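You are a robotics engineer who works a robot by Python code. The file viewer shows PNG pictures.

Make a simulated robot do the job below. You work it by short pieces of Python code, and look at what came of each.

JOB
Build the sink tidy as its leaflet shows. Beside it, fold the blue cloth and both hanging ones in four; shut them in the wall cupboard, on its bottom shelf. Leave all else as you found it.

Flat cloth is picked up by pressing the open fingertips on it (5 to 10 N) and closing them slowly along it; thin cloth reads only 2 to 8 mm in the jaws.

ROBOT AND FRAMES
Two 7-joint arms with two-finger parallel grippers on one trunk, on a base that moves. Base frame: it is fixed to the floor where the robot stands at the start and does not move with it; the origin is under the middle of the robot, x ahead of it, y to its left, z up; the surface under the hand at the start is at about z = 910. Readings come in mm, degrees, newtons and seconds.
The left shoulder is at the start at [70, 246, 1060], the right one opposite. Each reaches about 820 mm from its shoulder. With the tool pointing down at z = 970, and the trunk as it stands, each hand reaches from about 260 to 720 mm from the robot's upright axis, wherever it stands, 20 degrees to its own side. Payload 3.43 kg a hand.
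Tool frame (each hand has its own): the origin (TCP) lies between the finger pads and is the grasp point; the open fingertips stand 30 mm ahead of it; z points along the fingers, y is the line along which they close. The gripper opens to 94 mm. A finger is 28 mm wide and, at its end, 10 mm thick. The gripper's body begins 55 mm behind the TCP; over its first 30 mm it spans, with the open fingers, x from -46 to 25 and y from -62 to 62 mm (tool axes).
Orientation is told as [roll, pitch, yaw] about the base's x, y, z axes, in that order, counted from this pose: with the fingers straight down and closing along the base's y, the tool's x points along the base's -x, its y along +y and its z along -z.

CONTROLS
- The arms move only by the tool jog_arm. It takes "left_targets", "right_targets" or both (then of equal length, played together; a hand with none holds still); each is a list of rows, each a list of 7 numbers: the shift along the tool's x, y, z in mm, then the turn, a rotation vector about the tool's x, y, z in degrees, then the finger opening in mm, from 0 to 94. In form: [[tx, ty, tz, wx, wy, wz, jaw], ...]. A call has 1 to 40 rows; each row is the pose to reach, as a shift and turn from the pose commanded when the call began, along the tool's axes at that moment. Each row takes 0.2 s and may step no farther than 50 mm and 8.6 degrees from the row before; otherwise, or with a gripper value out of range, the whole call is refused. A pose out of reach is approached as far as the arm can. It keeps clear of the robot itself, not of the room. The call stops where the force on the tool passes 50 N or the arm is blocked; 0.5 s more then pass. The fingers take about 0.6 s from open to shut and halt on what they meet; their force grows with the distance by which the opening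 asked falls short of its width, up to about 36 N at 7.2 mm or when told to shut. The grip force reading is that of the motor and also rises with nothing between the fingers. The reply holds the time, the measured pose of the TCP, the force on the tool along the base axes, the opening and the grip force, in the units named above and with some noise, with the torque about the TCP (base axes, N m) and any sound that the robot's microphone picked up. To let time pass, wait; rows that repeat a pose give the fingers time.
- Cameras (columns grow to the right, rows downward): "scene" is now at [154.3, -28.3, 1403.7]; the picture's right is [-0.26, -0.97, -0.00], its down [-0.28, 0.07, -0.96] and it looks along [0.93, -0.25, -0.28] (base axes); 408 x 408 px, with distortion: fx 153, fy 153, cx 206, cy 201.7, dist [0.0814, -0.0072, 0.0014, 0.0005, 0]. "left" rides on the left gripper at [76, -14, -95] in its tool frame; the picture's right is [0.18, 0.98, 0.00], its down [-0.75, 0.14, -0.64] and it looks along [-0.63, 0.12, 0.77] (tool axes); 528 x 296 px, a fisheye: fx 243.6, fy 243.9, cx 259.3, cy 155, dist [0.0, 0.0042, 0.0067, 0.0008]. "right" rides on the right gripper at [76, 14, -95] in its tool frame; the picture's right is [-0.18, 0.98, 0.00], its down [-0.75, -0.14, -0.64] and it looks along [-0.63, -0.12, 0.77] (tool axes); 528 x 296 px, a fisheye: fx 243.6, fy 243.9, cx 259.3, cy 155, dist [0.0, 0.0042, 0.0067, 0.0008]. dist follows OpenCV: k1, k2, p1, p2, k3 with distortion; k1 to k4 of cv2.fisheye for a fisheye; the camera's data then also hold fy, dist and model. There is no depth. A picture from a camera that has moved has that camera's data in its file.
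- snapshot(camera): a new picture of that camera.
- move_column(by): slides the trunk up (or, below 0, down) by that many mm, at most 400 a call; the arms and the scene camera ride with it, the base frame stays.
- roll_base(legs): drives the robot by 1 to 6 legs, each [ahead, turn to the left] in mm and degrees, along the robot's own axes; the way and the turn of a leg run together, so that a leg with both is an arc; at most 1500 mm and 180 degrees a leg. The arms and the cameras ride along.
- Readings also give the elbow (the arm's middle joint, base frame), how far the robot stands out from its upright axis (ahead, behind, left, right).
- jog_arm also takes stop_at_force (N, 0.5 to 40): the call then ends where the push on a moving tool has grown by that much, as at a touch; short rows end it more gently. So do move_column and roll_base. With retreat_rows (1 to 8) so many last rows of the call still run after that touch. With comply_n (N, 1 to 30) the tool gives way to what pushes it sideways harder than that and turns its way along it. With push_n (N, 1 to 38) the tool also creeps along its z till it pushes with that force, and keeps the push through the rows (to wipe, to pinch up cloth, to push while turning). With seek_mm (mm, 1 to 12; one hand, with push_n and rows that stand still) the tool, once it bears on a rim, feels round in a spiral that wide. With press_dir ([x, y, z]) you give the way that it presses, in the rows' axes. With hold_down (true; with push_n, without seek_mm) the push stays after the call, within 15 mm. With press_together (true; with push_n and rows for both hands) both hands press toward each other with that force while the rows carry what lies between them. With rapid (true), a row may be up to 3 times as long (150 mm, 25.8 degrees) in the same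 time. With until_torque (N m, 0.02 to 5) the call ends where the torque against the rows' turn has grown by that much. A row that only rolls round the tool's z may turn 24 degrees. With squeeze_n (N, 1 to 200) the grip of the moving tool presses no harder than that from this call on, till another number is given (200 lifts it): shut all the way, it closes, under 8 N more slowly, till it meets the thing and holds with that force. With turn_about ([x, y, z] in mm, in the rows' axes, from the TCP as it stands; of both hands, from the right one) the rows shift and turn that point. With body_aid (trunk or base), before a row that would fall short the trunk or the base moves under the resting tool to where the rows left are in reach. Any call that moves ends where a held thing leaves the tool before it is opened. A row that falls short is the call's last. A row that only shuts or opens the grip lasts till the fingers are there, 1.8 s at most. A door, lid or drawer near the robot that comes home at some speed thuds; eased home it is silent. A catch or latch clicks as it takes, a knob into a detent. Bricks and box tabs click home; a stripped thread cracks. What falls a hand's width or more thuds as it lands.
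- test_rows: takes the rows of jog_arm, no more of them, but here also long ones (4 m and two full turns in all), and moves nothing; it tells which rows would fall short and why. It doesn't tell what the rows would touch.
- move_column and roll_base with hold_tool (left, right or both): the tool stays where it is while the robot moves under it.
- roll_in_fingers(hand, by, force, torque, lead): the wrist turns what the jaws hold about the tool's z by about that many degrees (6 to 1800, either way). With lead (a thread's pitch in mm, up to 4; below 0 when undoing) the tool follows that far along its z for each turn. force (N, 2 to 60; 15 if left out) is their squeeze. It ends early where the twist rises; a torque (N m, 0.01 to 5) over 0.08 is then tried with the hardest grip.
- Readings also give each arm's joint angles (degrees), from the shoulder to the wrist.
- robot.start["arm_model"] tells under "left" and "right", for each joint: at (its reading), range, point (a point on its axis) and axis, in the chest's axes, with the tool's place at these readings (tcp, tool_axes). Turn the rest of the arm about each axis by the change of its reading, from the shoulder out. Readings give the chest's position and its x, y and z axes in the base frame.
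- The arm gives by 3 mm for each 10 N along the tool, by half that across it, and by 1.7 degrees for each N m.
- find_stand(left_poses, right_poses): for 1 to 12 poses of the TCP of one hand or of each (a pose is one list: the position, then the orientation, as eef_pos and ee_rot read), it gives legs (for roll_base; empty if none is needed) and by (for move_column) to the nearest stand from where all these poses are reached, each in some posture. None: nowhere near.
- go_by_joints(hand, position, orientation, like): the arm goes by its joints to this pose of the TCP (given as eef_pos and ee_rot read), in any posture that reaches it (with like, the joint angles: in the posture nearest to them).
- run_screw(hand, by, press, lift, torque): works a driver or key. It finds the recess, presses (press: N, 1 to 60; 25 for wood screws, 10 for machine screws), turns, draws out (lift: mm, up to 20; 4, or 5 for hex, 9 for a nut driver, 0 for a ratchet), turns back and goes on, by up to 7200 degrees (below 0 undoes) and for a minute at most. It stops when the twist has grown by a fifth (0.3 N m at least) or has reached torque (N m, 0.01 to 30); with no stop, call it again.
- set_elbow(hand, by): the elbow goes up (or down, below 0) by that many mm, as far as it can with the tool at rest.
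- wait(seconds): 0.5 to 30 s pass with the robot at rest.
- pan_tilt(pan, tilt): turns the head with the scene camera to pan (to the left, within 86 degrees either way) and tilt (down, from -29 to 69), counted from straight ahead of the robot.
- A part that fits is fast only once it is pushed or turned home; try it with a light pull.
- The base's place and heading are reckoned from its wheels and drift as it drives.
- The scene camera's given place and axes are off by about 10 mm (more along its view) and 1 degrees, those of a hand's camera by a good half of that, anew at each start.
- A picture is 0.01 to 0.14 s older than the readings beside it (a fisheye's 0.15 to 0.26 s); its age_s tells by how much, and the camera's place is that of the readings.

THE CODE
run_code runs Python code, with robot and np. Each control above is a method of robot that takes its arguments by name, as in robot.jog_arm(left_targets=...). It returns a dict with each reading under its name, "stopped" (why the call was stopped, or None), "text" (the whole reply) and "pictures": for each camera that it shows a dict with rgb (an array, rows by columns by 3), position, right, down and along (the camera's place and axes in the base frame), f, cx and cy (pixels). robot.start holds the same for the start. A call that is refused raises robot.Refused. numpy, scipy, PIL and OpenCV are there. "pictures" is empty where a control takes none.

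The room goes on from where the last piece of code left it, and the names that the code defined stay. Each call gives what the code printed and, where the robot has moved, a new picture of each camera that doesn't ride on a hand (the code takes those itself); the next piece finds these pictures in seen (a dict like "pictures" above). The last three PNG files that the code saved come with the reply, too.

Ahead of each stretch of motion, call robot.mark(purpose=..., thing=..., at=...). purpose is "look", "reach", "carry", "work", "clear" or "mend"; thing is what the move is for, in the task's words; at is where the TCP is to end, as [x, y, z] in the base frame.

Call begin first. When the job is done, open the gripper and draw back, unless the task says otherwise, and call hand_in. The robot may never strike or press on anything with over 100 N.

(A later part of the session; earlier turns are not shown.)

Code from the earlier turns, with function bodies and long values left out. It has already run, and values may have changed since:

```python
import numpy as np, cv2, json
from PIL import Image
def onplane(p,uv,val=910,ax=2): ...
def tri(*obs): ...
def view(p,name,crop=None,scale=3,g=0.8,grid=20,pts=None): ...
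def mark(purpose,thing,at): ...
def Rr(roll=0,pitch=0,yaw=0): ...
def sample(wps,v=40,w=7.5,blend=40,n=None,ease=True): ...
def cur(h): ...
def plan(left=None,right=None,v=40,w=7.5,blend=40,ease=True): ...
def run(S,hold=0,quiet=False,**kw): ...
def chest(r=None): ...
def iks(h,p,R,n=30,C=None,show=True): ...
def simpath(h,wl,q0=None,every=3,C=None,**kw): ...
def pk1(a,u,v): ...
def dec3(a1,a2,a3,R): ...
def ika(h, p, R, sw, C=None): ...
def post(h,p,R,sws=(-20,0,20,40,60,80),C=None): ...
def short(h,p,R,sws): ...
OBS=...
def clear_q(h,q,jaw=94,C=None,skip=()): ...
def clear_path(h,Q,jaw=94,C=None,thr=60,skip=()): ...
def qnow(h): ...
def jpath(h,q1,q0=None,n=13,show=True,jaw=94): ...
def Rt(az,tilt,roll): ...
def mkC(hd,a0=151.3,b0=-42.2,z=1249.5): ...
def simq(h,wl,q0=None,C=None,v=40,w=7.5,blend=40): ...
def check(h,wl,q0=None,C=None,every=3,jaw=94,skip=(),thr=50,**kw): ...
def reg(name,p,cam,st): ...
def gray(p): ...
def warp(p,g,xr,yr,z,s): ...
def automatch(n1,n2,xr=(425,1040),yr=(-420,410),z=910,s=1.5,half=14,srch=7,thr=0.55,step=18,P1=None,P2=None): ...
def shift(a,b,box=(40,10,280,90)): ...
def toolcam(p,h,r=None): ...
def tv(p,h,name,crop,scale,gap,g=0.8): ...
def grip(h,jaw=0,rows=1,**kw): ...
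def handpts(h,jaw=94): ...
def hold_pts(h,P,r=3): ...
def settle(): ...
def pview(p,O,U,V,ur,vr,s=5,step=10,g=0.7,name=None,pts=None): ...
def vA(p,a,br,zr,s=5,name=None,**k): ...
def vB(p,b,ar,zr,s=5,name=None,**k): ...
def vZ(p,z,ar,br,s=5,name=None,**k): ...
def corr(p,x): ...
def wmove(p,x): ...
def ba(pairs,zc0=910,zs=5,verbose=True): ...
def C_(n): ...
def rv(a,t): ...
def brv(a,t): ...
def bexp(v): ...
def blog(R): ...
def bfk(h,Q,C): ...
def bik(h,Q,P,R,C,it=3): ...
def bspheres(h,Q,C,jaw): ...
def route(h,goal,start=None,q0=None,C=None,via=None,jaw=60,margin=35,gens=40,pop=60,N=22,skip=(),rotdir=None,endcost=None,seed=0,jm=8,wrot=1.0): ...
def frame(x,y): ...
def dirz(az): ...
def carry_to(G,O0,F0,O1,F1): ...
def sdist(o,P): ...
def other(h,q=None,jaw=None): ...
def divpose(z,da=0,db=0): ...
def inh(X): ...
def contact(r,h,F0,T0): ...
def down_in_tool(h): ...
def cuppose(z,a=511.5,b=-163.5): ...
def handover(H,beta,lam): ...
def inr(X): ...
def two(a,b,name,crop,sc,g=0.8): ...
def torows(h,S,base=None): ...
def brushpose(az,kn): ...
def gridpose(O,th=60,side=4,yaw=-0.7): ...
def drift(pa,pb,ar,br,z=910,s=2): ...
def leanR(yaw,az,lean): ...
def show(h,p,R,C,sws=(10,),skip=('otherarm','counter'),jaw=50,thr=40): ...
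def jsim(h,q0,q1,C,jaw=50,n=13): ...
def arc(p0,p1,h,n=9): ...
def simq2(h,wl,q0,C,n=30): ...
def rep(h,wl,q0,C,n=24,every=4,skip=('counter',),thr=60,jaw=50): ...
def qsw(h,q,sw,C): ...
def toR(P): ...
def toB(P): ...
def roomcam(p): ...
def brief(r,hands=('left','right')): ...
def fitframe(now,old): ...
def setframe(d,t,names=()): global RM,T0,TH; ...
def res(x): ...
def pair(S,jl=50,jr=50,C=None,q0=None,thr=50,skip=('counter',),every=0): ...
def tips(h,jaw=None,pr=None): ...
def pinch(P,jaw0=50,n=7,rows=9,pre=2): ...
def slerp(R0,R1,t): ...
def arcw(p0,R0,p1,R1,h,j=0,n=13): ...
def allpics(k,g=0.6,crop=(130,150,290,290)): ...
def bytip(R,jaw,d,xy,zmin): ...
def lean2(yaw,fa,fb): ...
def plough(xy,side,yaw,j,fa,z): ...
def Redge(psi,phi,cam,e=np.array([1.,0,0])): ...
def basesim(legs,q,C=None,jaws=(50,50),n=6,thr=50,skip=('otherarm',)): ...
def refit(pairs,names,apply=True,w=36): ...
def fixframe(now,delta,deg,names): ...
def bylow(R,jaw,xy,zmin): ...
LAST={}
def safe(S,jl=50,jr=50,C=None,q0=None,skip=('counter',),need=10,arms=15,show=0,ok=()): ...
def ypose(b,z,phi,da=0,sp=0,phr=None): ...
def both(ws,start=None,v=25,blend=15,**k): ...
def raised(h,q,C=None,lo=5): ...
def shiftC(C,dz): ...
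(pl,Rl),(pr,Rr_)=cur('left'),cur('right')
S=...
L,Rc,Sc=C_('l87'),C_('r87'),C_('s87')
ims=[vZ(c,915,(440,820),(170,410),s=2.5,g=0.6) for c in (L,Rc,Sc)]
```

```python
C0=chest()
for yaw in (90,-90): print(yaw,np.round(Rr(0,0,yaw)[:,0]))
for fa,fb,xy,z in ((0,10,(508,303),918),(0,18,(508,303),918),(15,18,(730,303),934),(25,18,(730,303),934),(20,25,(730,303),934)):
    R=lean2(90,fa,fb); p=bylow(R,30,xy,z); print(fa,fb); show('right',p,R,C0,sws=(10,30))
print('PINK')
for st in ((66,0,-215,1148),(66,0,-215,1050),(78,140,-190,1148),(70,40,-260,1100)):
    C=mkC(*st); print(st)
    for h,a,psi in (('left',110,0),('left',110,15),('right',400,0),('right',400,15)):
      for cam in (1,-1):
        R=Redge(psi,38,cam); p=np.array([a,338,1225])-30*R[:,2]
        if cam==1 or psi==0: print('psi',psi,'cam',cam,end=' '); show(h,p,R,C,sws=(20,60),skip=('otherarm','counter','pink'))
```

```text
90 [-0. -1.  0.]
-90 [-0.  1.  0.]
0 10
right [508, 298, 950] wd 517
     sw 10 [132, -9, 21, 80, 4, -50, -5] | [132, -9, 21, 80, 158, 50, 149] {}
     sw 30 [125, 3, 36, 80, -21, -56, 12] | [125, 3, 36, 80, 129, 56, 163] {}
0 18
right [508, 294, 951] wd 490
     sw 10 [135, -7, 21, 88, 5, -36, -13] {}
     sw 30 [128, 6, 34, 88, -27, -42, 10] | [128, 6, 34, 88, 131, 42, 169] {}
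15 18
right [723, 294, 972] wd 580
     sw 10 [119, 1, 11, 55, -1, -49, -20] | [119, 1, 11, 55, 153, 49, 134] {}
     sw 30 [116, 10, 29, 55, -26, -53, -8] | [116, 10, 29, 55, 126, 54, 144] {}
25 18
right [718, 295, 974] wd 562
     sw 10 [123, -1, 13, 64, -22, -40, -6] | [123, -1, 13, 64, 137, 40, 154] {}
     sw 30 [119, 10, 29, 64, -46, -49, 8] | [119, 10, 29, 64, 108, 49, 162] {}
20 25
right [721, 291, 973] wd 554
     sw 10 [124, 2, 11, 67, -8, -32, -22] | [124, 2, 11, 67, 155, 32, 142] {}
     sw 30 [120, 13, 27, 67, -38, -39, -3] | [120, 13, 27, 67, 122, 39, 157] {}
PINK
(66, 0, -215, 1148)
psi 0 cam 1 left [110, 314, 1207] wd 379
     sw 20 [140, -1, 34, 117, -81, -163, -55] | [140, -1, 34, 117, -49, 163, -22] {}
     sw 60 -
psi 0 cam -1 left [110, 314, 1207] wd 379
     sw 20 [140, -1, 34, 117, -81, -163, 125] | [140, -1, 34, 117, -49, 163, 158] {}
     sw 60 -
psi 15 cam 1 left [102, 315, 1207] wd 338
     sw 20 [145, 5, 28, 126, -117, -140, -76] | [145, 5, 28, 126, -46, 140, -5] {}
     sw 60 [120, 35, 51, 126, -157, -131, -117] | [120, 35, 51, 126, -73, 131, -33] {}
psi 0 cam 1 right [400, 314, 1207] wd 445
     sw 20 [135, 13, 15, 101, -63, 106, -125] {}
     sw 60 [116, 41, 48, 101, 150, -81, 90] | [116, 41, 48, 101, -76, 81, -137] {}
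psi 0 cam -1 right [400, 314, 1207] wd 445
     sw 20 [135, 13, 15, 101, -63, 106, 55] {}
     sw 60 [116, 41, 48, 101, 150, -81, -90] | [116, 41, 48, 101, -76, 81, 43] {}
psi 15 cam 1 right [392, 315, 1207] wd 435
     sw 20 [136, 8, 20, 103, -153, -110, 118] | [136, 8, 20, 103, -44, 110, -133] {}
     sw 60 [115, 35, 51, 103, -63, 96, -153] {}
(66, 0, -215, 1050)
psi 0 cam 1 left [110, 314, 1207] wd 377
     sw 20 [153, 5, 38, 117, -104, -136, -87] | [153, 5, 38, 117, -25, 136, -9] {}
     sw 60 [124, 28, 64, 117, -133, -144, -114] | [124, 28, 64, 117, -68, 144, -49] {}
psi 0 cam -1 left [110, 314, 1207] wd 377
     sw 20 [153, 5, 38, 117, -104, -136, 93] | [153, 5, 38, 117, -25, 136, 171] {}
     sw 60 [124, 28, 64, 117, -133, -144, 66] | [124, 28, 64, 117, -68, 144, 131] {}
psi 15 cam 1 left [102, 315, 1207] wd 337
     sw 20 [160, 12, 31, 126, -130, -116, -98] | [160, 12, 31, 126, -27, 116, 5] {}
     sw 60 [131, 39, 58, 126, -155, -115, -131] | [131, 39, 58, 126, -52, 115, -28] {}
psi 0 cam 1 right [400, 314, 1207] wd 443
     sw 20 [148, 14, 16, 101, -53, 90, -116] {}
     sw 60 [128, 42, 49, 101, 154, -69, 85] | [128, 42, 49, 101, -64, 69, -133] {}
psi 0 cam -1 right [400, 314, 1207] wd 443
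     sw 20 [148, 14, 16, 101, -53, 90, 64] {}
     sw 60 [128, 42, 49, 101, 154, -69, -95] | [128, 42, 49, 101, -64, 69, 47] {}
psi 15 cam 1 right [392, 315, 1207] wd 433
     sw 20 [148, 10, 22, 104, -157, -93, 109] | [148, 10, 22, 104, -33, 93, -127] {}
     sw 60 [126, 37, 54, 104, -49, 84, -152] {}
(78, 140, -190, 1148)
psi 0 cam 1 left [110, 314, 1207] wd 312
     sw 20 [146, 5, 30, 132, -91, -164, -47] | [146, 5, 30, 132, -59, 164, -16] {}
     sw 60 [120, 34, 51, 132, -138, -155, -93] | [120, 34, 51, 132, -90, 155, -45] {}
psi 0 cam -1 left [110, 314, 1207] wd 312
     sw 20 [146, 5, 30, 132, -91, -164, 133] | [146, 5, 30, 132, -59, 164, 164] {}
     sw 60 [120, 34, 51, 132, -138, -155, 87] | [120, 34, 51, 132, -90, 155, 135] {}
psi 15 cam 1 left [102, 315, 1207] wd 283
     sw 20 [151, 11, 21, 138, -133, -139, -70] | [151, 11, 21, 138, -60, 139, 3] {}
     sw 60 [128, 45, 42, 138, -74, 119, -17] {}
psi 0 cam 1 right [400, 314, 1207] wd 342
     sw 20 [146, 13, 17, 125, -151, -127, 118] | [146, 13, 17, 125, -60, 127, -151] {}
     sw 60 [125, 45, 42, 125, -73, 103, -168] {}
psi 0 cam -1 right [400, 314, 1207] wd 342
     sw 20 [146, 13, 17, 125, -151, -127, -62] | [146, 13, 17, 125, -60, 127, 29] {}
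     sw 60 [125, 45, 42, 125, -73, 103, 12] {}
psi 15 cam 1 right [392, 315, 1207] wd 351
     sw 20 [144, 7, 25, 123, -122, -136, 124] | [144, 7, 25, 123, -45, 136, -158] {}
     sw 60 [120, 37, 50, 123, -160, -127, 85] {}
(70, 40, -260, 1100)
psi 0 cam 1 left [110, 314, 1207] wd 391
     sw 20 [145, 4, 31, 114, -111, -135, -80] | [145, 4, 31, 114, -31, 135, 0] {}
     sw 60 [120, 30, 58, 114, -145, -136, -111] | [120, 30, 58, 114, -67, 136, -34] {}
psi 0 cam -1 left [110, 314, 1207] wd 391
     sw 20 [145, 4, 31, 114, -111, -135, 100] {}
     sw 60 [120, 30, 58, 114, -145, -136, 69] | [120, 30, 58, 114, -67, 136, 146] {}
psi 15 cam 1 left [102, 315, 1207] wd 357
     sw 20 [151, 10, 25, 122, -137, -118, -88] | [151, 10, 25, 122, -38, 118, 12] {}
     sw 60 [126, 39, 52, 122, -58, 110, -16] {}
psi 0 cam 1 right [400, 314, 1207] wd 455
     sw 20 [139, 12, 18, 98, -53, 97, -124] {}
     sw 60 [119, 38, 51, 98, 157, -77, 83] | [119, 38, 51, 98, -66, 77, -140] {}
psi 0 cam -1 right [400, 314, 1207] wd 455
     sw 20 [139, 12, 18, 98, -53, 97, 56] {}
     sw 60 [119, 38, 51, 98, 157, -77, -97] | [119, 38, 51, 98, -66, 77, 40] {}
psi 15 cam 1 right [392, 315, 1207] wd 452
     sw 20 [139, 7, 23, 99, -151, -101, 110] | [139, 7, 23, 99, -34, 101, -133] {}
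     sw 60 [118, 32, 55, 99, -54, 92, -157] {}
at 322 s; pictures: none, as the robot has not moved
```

```python
OBS.pop('otherarm',None)
Rp=lean2(90,0,14); pp=bylow(Rp,30,(508,302),918)
Re=lean2(90,22,16); pe=bylow(Re,6,(730,303),932)
RLw=Redge(35,10,1); pLw=np.array([355,170,1100.])
ec=lambda Q,pts:(np.maximum(pts[:,3,1]-200,0)/20)**2 if np.ndim(pts)==3 else 0
WR=route('right',(pp+[0,0,35],Rp,30),gens=30,margin=30)
WL=[(pLw,RLw,30)]
S=plan(left=WL+[WL[0]],right=WR+[(pp+[0,0,12],Rp,30)],v=35)
print(safe(S,show=3))
qq={h:LAST[h].copy() for h in LAST}
W=arcw(pp,Rp,pe,Re,70)
S2={'right':sample([(pp,Rp,0)]+W,25,7.5,10)}
print(safe(S2,q0=qq,show=3))
```

```text
route cost 4.5
    2 [ 431.  195. 1023.] [141, -14, 54, 120, 31, 91, 46] elb [ 153.  199. 1351.]
    5 [ 411.  188. 1044.] [148, -19, 56, 123, 33, 98, 42] elb [ 147.  160. 1365.]
    8 [ 390.  181. 1065.] [153, -22, 59, 125, 32, 107, 35] elb [ 142.  134. 1371.]
    11 [ 369.  175. 1086.] [153, -22, 61, 128, 24, 122, 23] elb [ 142.  131. 1371.]
    14 [ 355.  170. 1100.] [154, -23, 62, 130, 18, 131, 14] elb [ 140.  126. 1372.]
left 15 rows, end q [154, -23, 62, 130, 18, 131, 14] elb [ 140.  126. 1372.] err 0.000 {'pink': (43, 'upper', 0)}
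    2 [ 649.  225. 1021.] [150, -10, 4, 105, -37, -2, -57] elb [ 389.  -56. 1380.]
    5 [ 605.  246. 1010.] [148, -9, 11, 100, -22, -19, -43] elb [ 394.  -53. 1376.]
    8 [ 567.  265. 1000.] [145, -8, 16, 94, -8, -33, -31] elb [ 404.  -44. 1366.]
    11 [528. 284. 990.] [141, -8, 19, 87, 4, -44, -17] elb [ 412.  -31. 1351.]
    14 [508. 295. 962.] [136, -9, 20, 85, 9, -44, -11] elb [ 419.  -16. 1333.]
right 15 rows, end q [136, -9, 20, 85, 9, -44, -11] elb [ 419.  -16. 1333.] err 0.000 {}
  arms apart 61 at 6
   every row is in reach
True
    2 [ 539.  295. 1001.] [140, -10, 17, 83, 8, -48, -10] elb [ 409.  -24. 1346.]
    5 [ 605.  295. 1027.] [137, -7, 13, 75, 6, -52, -12] elb [ 427.  -26. 1338.]
    8 [ 676.  295. 1020.] [130, -5, 9, 64, 4, -52, -15] elb [ 453.  -18. 1309.]
    11 [718. 295. 974.] [122, -6, 4, 59, -1, -44, -17] elb [ 466.   -2. 1274.]
right 13 rows, end q [121, -7, 3, 59, -1, -43, -17] elb [ 465.    0. 1271.] err 0.000 {}
  arms apart 72 at 0
True
at 322 s; pictures: scene
```

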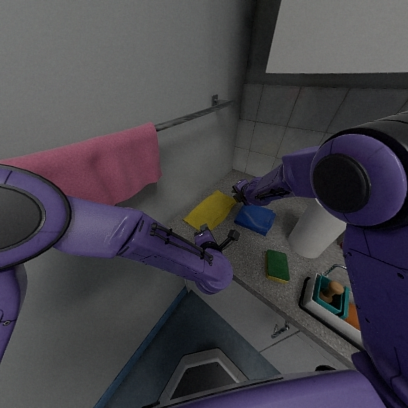

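```python
RLw=Redge(38,-18,1); pLw=np.array([365,160,1060.])
S=plan(left=[(pLw,RLw,30)],right=WR+[(pp+[0,0,10],Rp,30)],v=35)
if safe(S):
    mark('reach','yellow cloth',pp)
    r=run(S); allpics(88,crop=(100,130,300,290))
    print(tips('right'))
    vZ(C_('r88'),915,(440,600),(200,410),s=4,g=0.6,name='a.png')
```

```text
left 15 rows, end q [153, -15, 65, 131, 38, 102, 40] elb [ 122.  157. 1385.] err 0.000 {'pink': (39, 'upper', 0)}
right 15 rows, end q [136, -9, 20, 85, 9, -44, -11] elb [ 419.  -15. 1332.] err 0.000 {}
  arms apart 54 at 6
   every row is in reach
t 325.4 stopped: None
  left p [ 364.7  160.6 1059.5] rpy [-75.6  10.9 143.3] F [-2.6  1.2 -1. ] T [0.03, -0.25, -0.4] gap 29.8 gf 0.1 elb [ 127.  175. 1378.] q [149. -14.  65. 131.  34. 106.  37.]
  right p [508.1 295.  961.2] rpy [  0.1 -14.2  90. ] F [-1.3 -0.1  0.5] T [-0.0, -0.14, -0.03] gap 30.9 gf 0.0 elb [ 419.  -16. 1332.] q [136.  -9.  20.  85.   9. -44. -11.]
  base [ 82.5 -90.9] hd 46.0 chest z 1147.7
[[523.  316.  935.5]
 [523.  288.8 928.7]
 [533.  315.9 935.5]
 [533.  288.8 928.6]
 [493.  316.  935.6]
 [493.  288.8 928.7]
 [483.  316.  935.6]
 [483.  288.8 928.7]]
at 325 s; pictures: scene, b.png, c.png, a.png
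```

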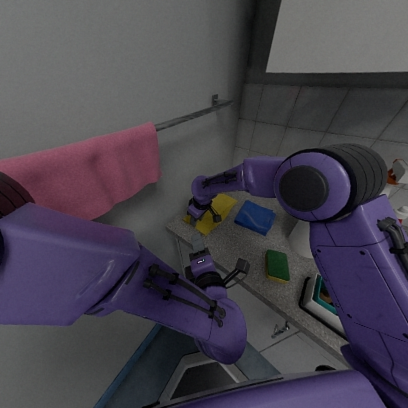

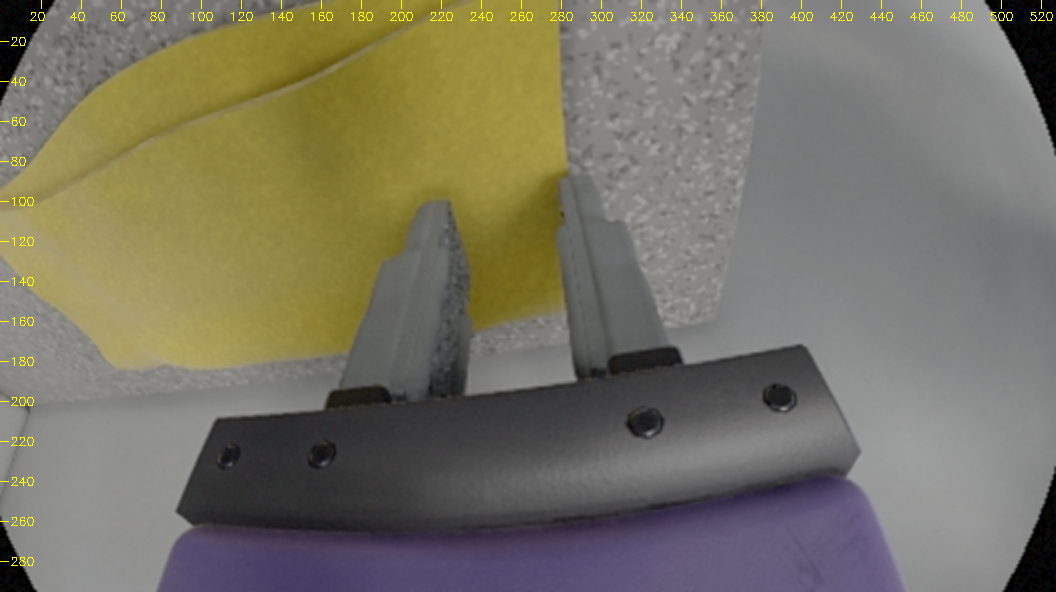

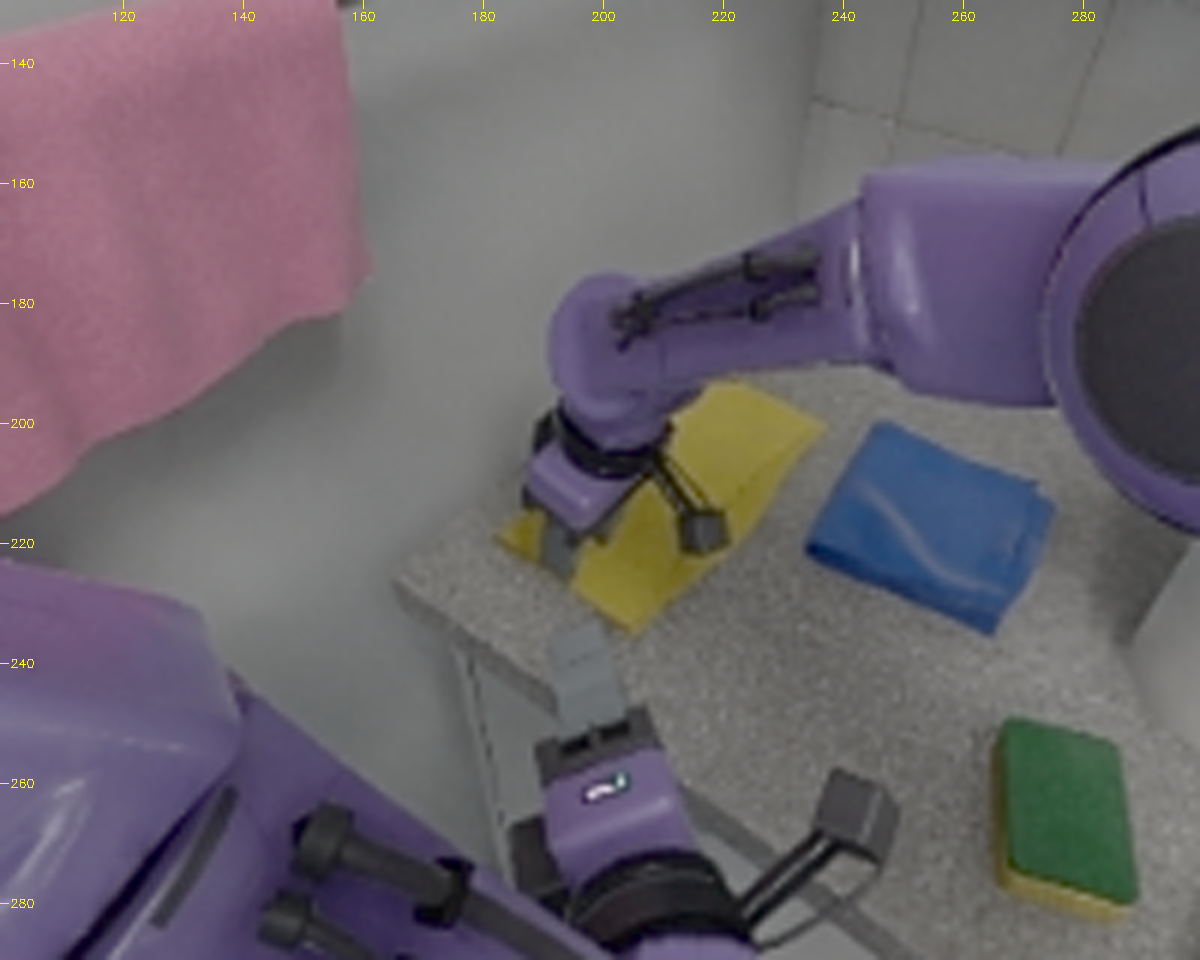

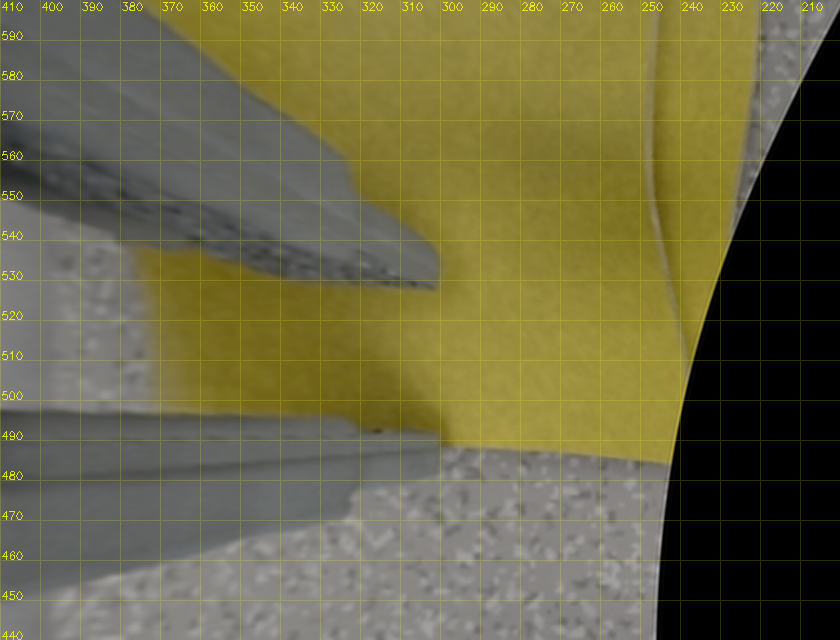

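```python
h='right'
mark('reach','yellow cloth',pp)
r=run({h:[(pp+[0,0,3],Rp,30),(pp,Rp,30)]},quiet=True)
p,R=cur(h)
r=run({h:[(p,R,30)]*3+[(p,R,18),(p,R,0)]},push_n=7,press_dir=down_in_tool(h))
allpics(89,crop=(150,170,270,260)); print(tips(h)[:,2].min())
```

```text
t 328.8 stopped: None
  right p [507.5 295.4 949.7] rpy [ -0.  -14.2  90.2] F [-0.9  0.7  7.6] T [0.07, 0.05, 0.07] gap 9.1 gf 36.0 elb [ 422.  -12. 1326.] q [134.  -9.  20.  84.   8. -43. -12.]
  base [ 82.5 -90.9] hd 46.0 chest z 1147.7
917.1823361008426
at 329 s; pictures: scene, a.png, b.png, c.png
```

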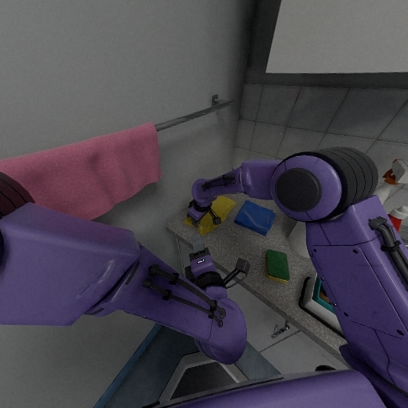

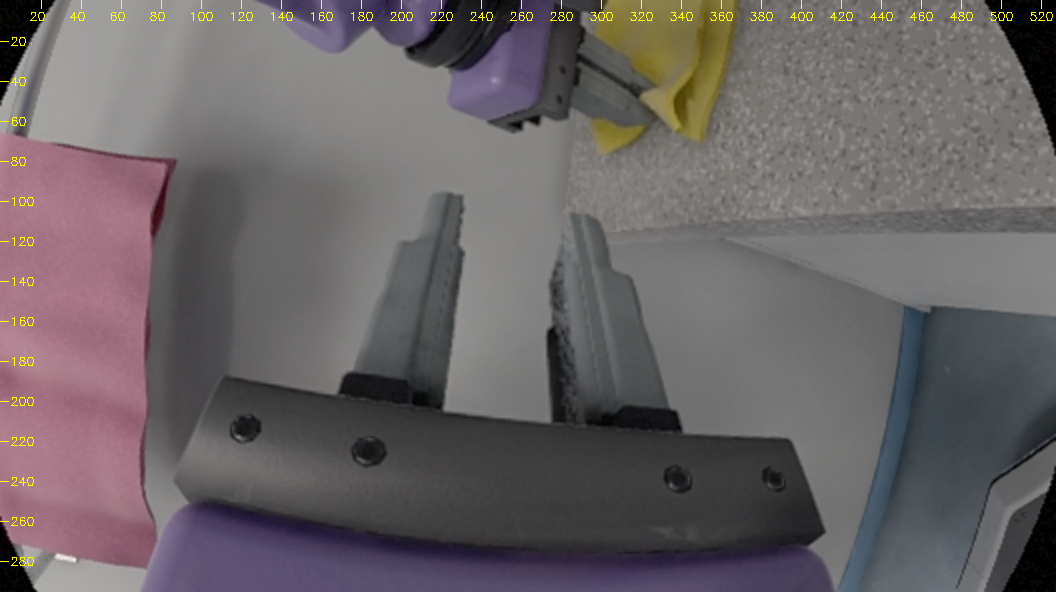

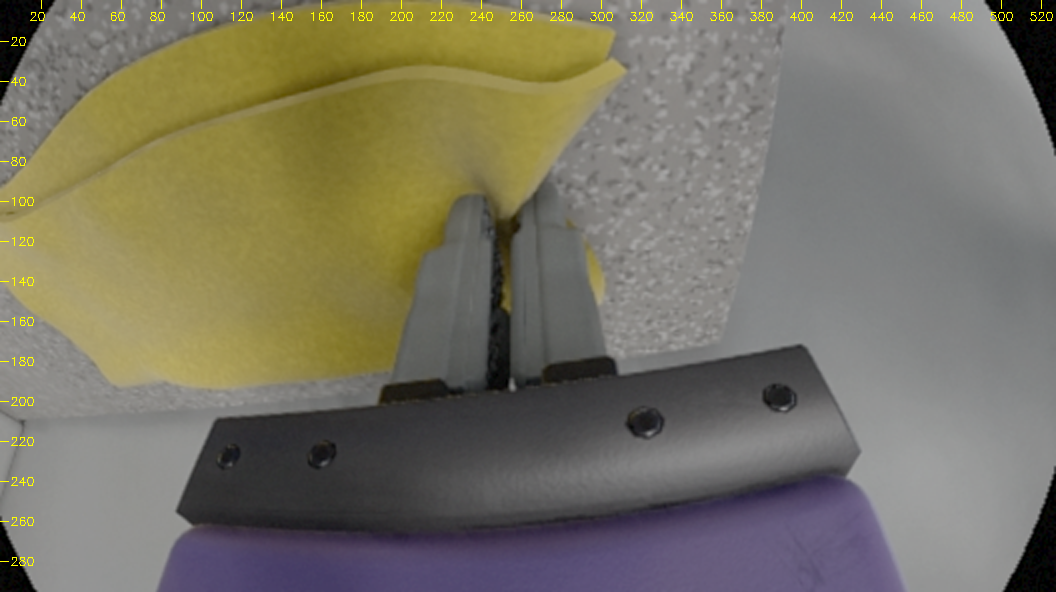

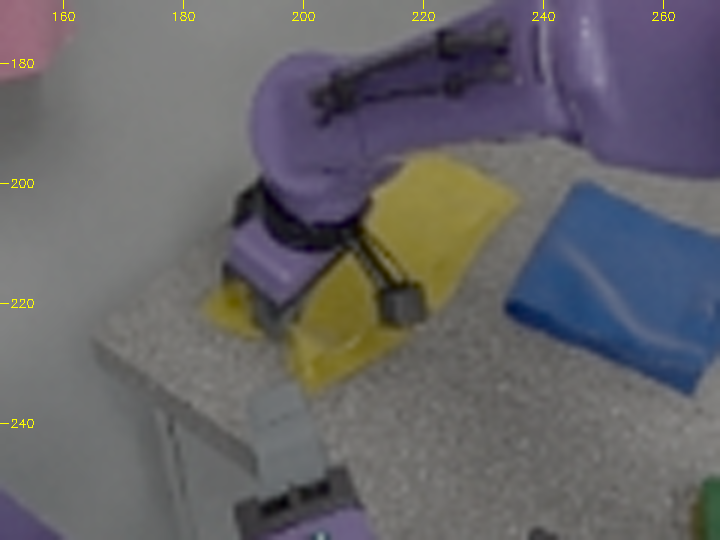

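```python
allpics(89,crop=(150,170,270,260))
view(C_('l89'),'a.png',crop=(280,0,390,90),scale=10,g=0.7)
view(C_('r89'),'b.png',crop=(190,0,340,160),scale=7,g=0.7)
vZ(C_('r89'),915,(440,600),(200,410),s=4,g=0.6,name='c.png')
```

```text
at 329 s; pictures: a.png, b.png, c.png
```

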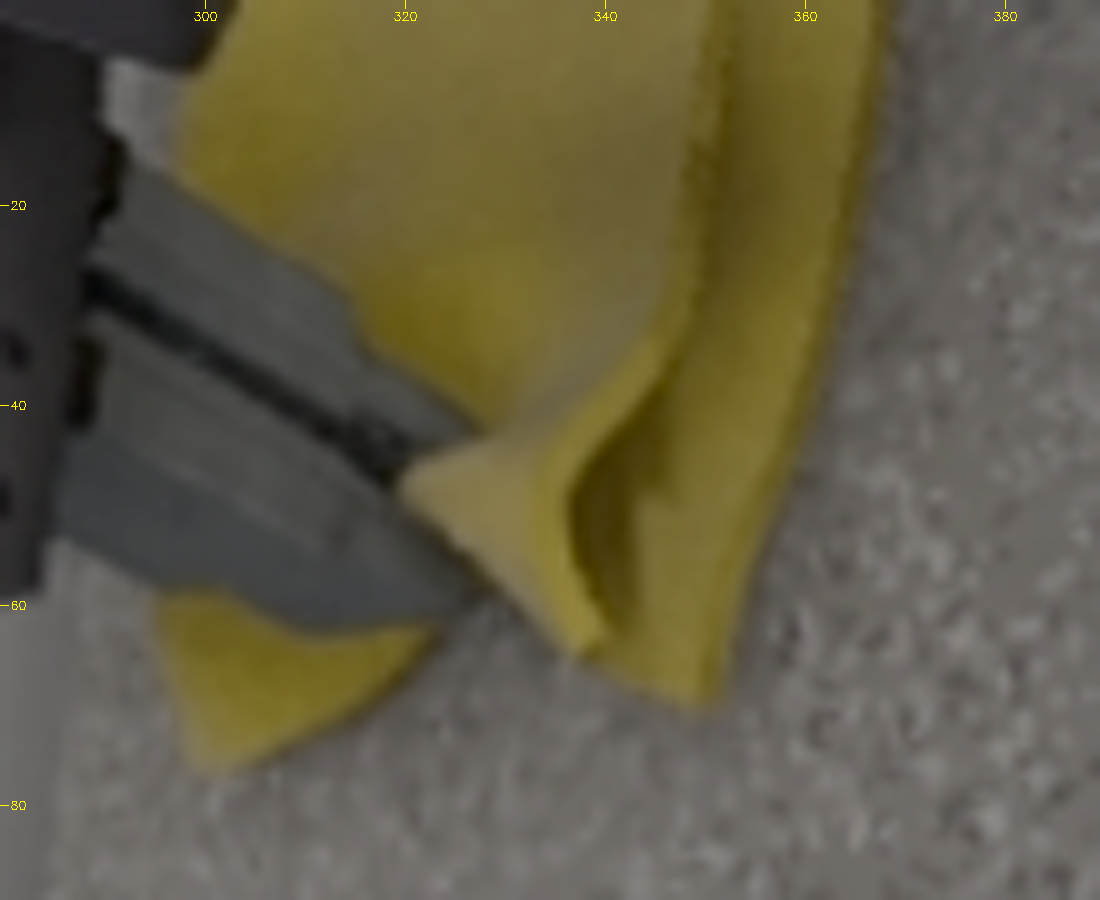

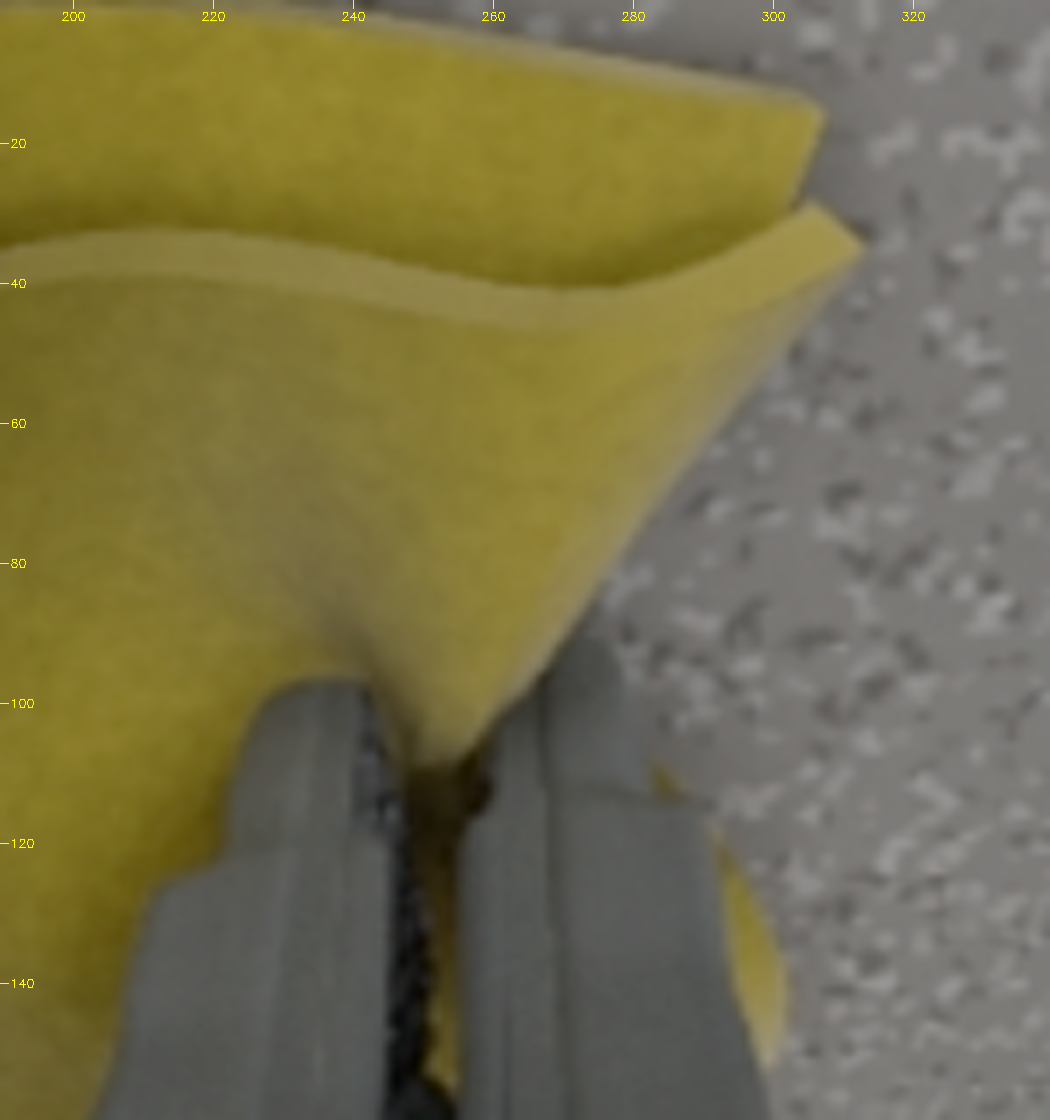

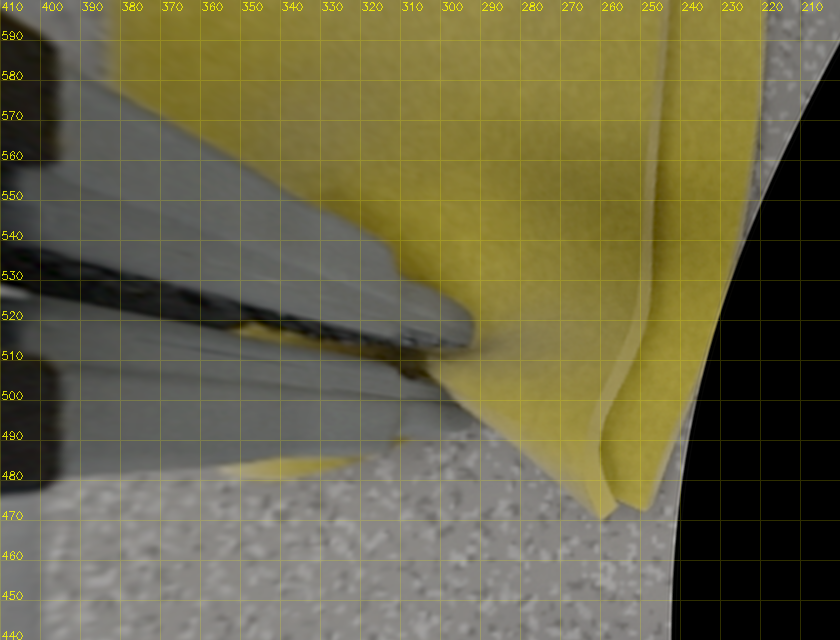

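```python
W=arcw(pp,Rp,pe,Re,70)
rows=sample([(pp,Rp,0)]+W,25,7.5,10)
print([np.round(x[0]).tolist() for x in rows])
mark('work','yellow cloth',pe)
r=run({'right':rows[:3]})
allpics(90,crop=(150,170,270,260))
view(C_('l90'),'a.png',crop=(240,0,400,110),scale=7,g=0.7)
```

```text
[[511.0, 295.0, 963.0], [521.0, 295.0, 985.0], [539.0, 295.0, 1001.0], [559.0, 295.0, 1014.0], [581.0, 295.0, 1022.0], [605.0, 295.0, 1027.0], [629.0, 295.0, 1029.0], [653.0, 295.0, 1026.0], [676.0, 295.0, 1020.0], [696.0, 295.0, 1008.0], [712.0, 295.0, 990.0], [718.0, 295.0, 974.0], [719.0, 295.0, 967.0]]
t 330.0 stopped: None
  right p [539.3 294.4 997.6] rpy [ -5.3 -14.   90.5] F [-0.3 -1.  -0.2] T [0.13, 0.01, 0.03] gap 8.7 gf 35.4 elb [ 411.  -24. 1344.] q [139. -10.  18.  83.   8. -48.  -9.]
  base [ 82.5 -90.9] hd 46.0 chest z 1147.7
   right off by [ 0.8 -0.4 -3.8]
at 330 s; pictures: scene, b.png, c.png, a.png
```

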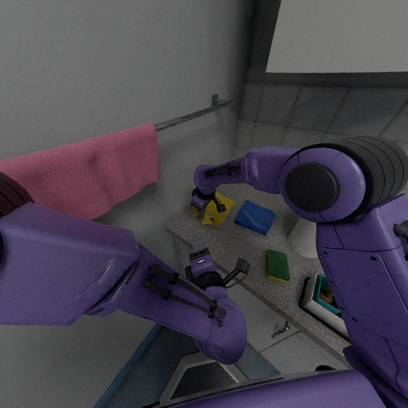

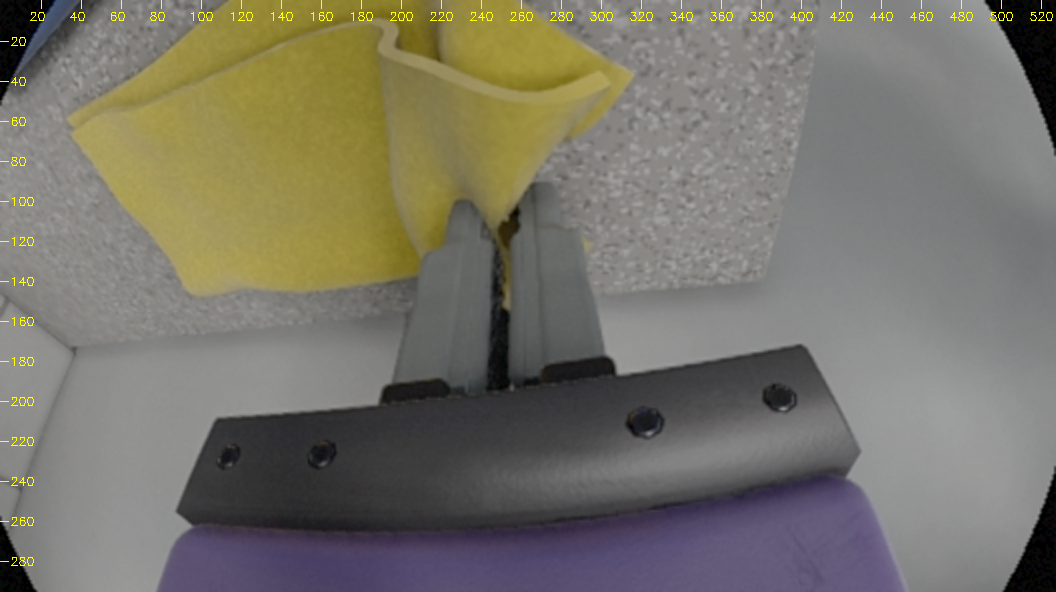

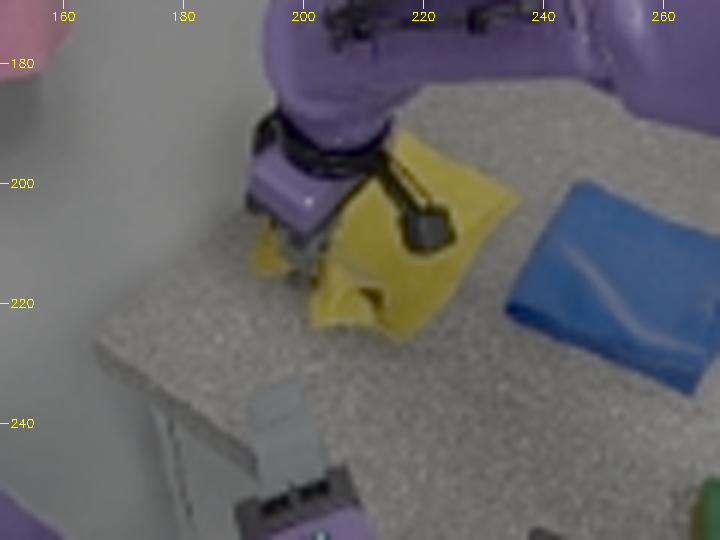

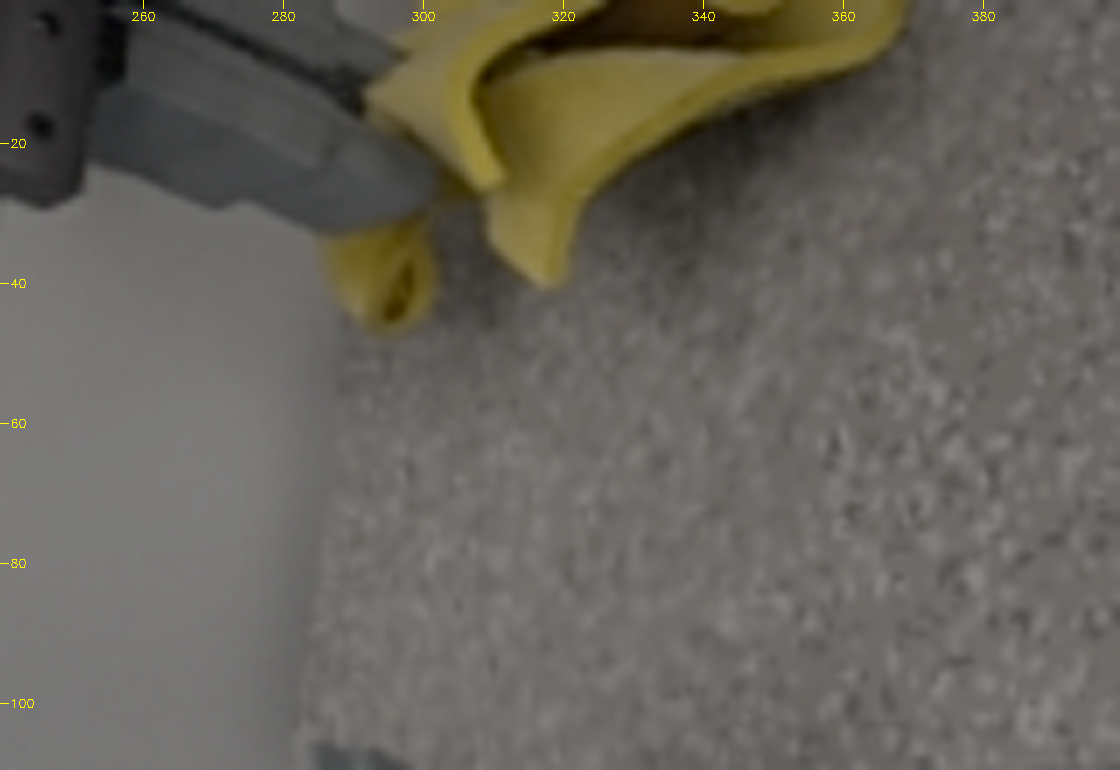

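```python
Rc=C_('r90')
far=onplane(Rc,np.array([(33,59),(36,68),(62,105),(97,147)],float),916); print(far)
Re=lean2(90,10,19); pe=bylow(Re,8,(732,300),938)
p0,R0=cur('right')
path=[(559,295,1016),(590,295,1029),(629,295,1033),(668,294,1027),(700,293,1009),(720,292,988)]
W=[(np.array(x,float),slerp(R0,Re,(i+1)/7),0) for i,x in enumerate(path)]+[(pe,Re,0)]
print(pe)
S=plan(right=W,v=25,blend=10)
if abs(far[:,0].mean()-760)<10 and safe(S):
    r=run(S); allpics(91,crop=(150,170,270,260))
    vZ(C_('r91'),918,(590,820),(190,410),s=4,g=0.6,name='a.png')
```

```text
[[750.4 229.  916. ]
 [756.  238.8 916. ]
 [762.5 291.9 916. ]
 [768.9 369.  916. ]]
[727.1 290.4 972.8]
right 11 rows, end q [117, 3, 12, 52, 5, -54, -24] elb [ 504.  -25. 1256.] err 0.000 {}
  arms apart 97 at 10
   every row is in reach
t 332.7 stopped: None
  right p [726.3 289.9 974.5] rpy [-10.3 -19.   91.6] F [-1.1 -0.2  2.7] T [0.06, 0.06, 0.02] gap 5.7 gf 24.7 elb [ 503.  -25. 1258.] q [118.   3.  12.  53.   5. -53. -24.]
  base [ 82.5 -90.9] hd 46.0 chest z 1147.7
at 333 s; pictures: scene, b.png, c.png, a.png
```

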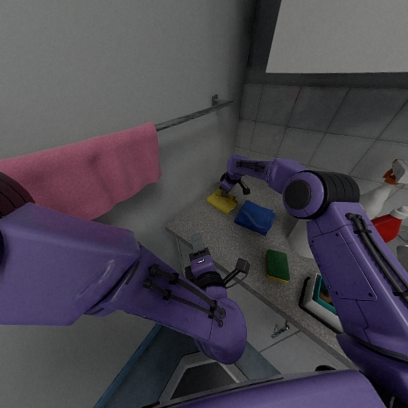

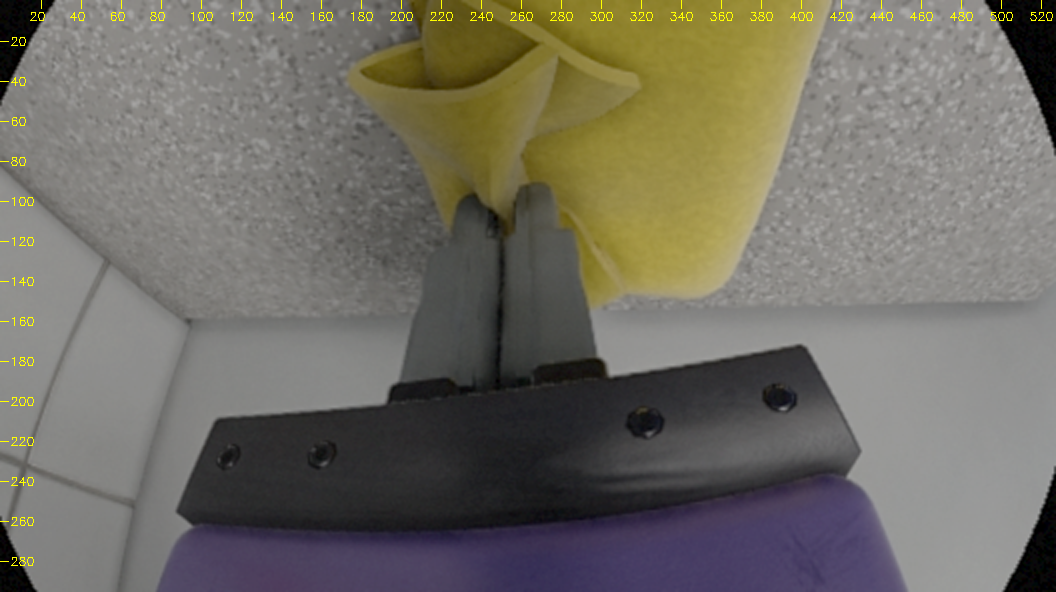

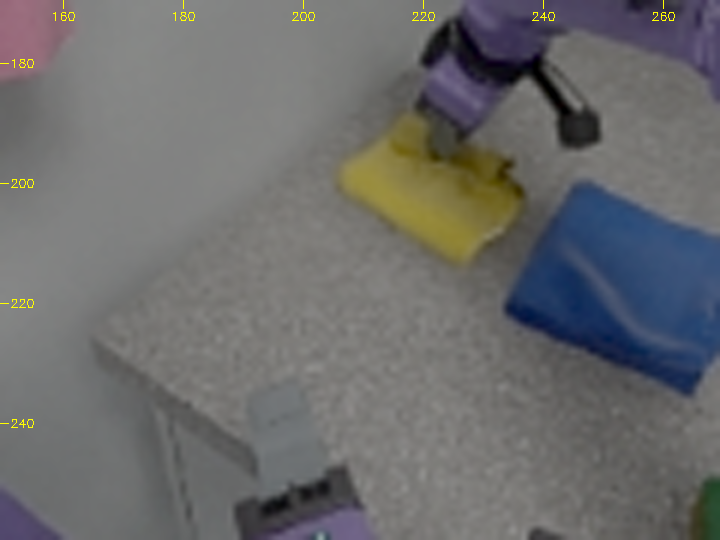

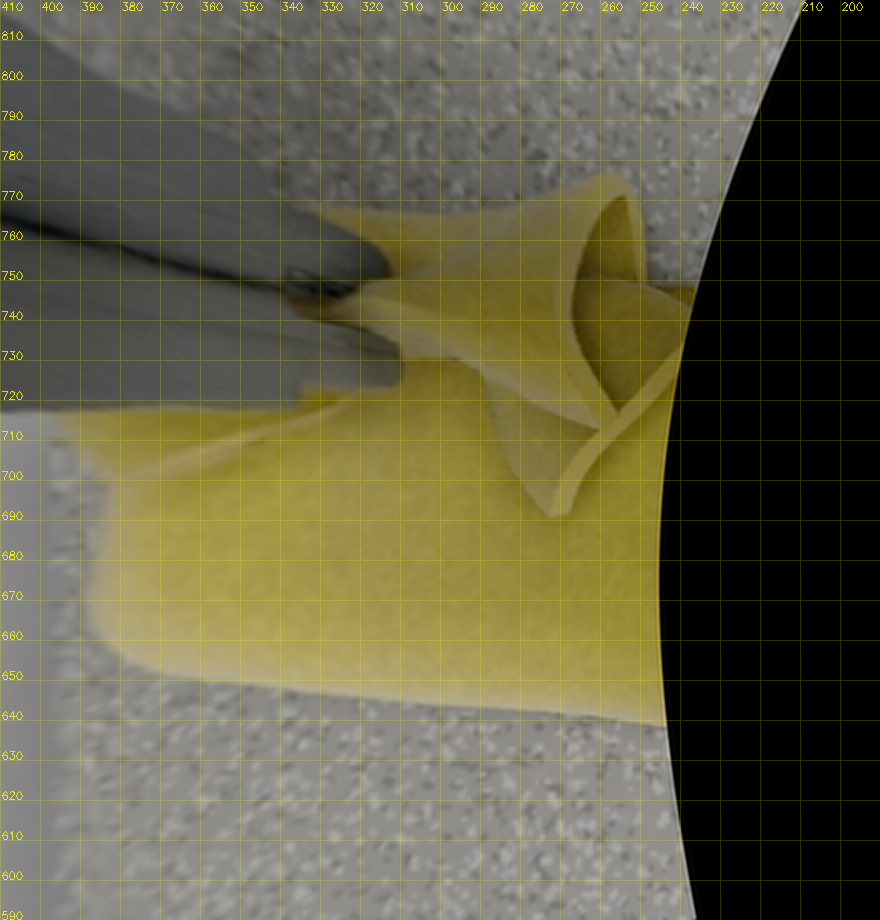

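```python
Rc,Sc,L=C_('r91'),C_('s91'),C_('l91')
print(Rc['position'],Sc['position'])
for z in (912,920,928):
    print(z,'R',np.round(onplane(Rc,np.array([(411,2),(390,80),(365,138)],float),z)[:,:2]).tolist(),'S',np.round(onplane(Sc,np.array([(206.3,200.5),(216,207),(226,213.5),(236.5,205)],float),z)[:,:2]).tolist())
view(Sc,'a.png',crop=(195,175,255,225),scale=16,g=0.6,grid=10)
view(L,'b.png',crop=(240,0,420,110),scale=5,g=0.7)
```

```text
[ 696.9  191.9 1038.1] [ 191.8   -5.9 1459.4]
912 R [[638.0, 248.0], [641.0, 307.0], [649.0, 379.0]] S [[665.0, 365.0], [656.0, 296.0], [648.0, 232.0], [730.0, 220.0]]
920 R [[642.0, 244.0], [645.0, 300.0], [652.0, 367.0]] S [[658.0, 360.0], [649.0, 291.0], [641.0, 228.0], [722.0, 217.0]]
928 R [[646.0, 241.0], [648.0, 293.0], [655.0, 356.0]] S [[651.0, 354.0], [642.0, 287.0], [634.0, 225.0], [714.0, 214.0]]
at 333 s; pictures: a.png, b.png
```

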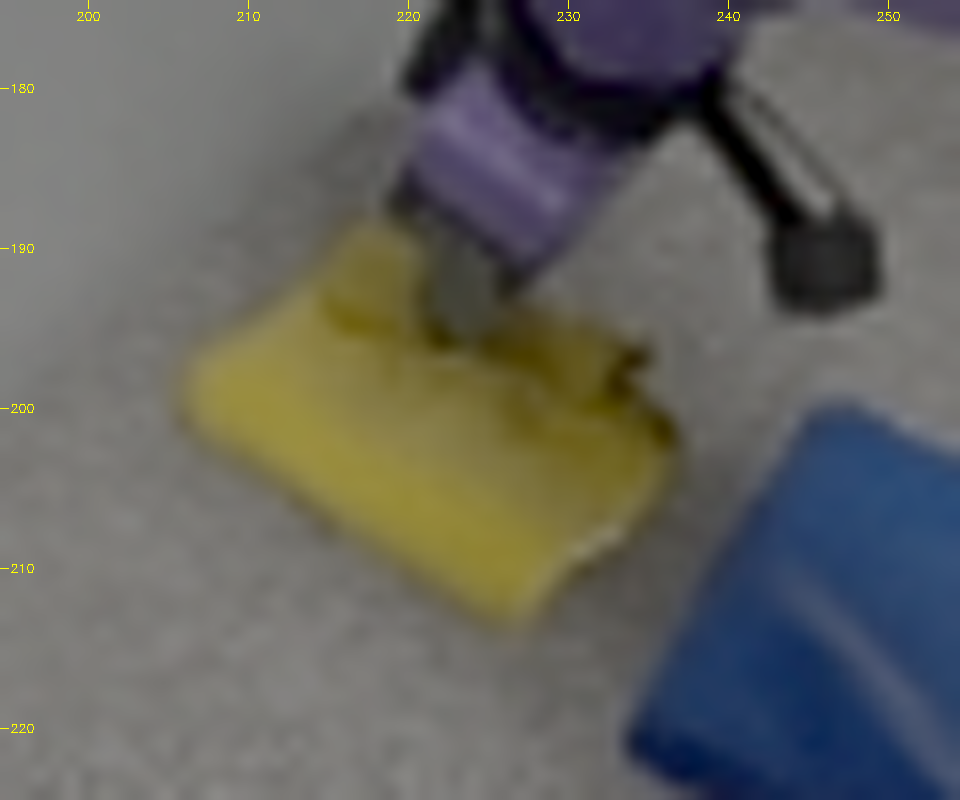

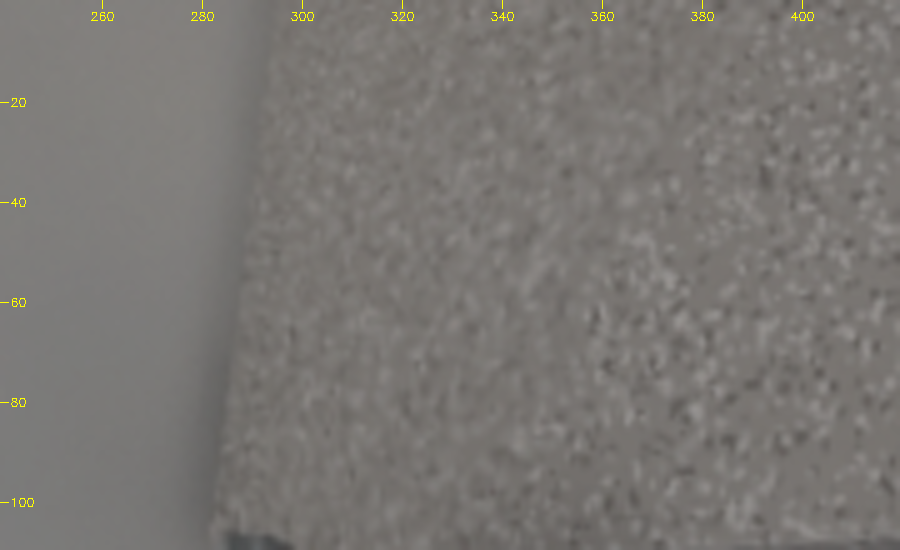

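```python
p,R=cur('right')
mark('clear','yellow cloth',p+[50,0,50])
r=run({'right':[(p+[3,0,0],R,18),(p+[6,0,0],R,18),(p+[6,0,0],R,18)]})
allpics(92,crop=(150,170,270,260))
view(C_('s92'),'a.png',crop=(195,175,255,225),scale=14,g=0.6,grid=10)
```

```text
t 333.5 stopped: None
  right p [732.3 290.2 973.4] rpy [-10.2 -19.   91.6] F [-1.4 -0.4  1.4] T [0.03, -0.1, -0.04] gap 17.8 gf 0.2 elb [ 505.  -25. 1252.] q [117.   4.  12.  51.   5. -54. -24.]
  base [ 82.5 -90.9] hd 46.0 chest z 1147.7
at 334 s; pictures: scene, b.png, c.png, a.png
```

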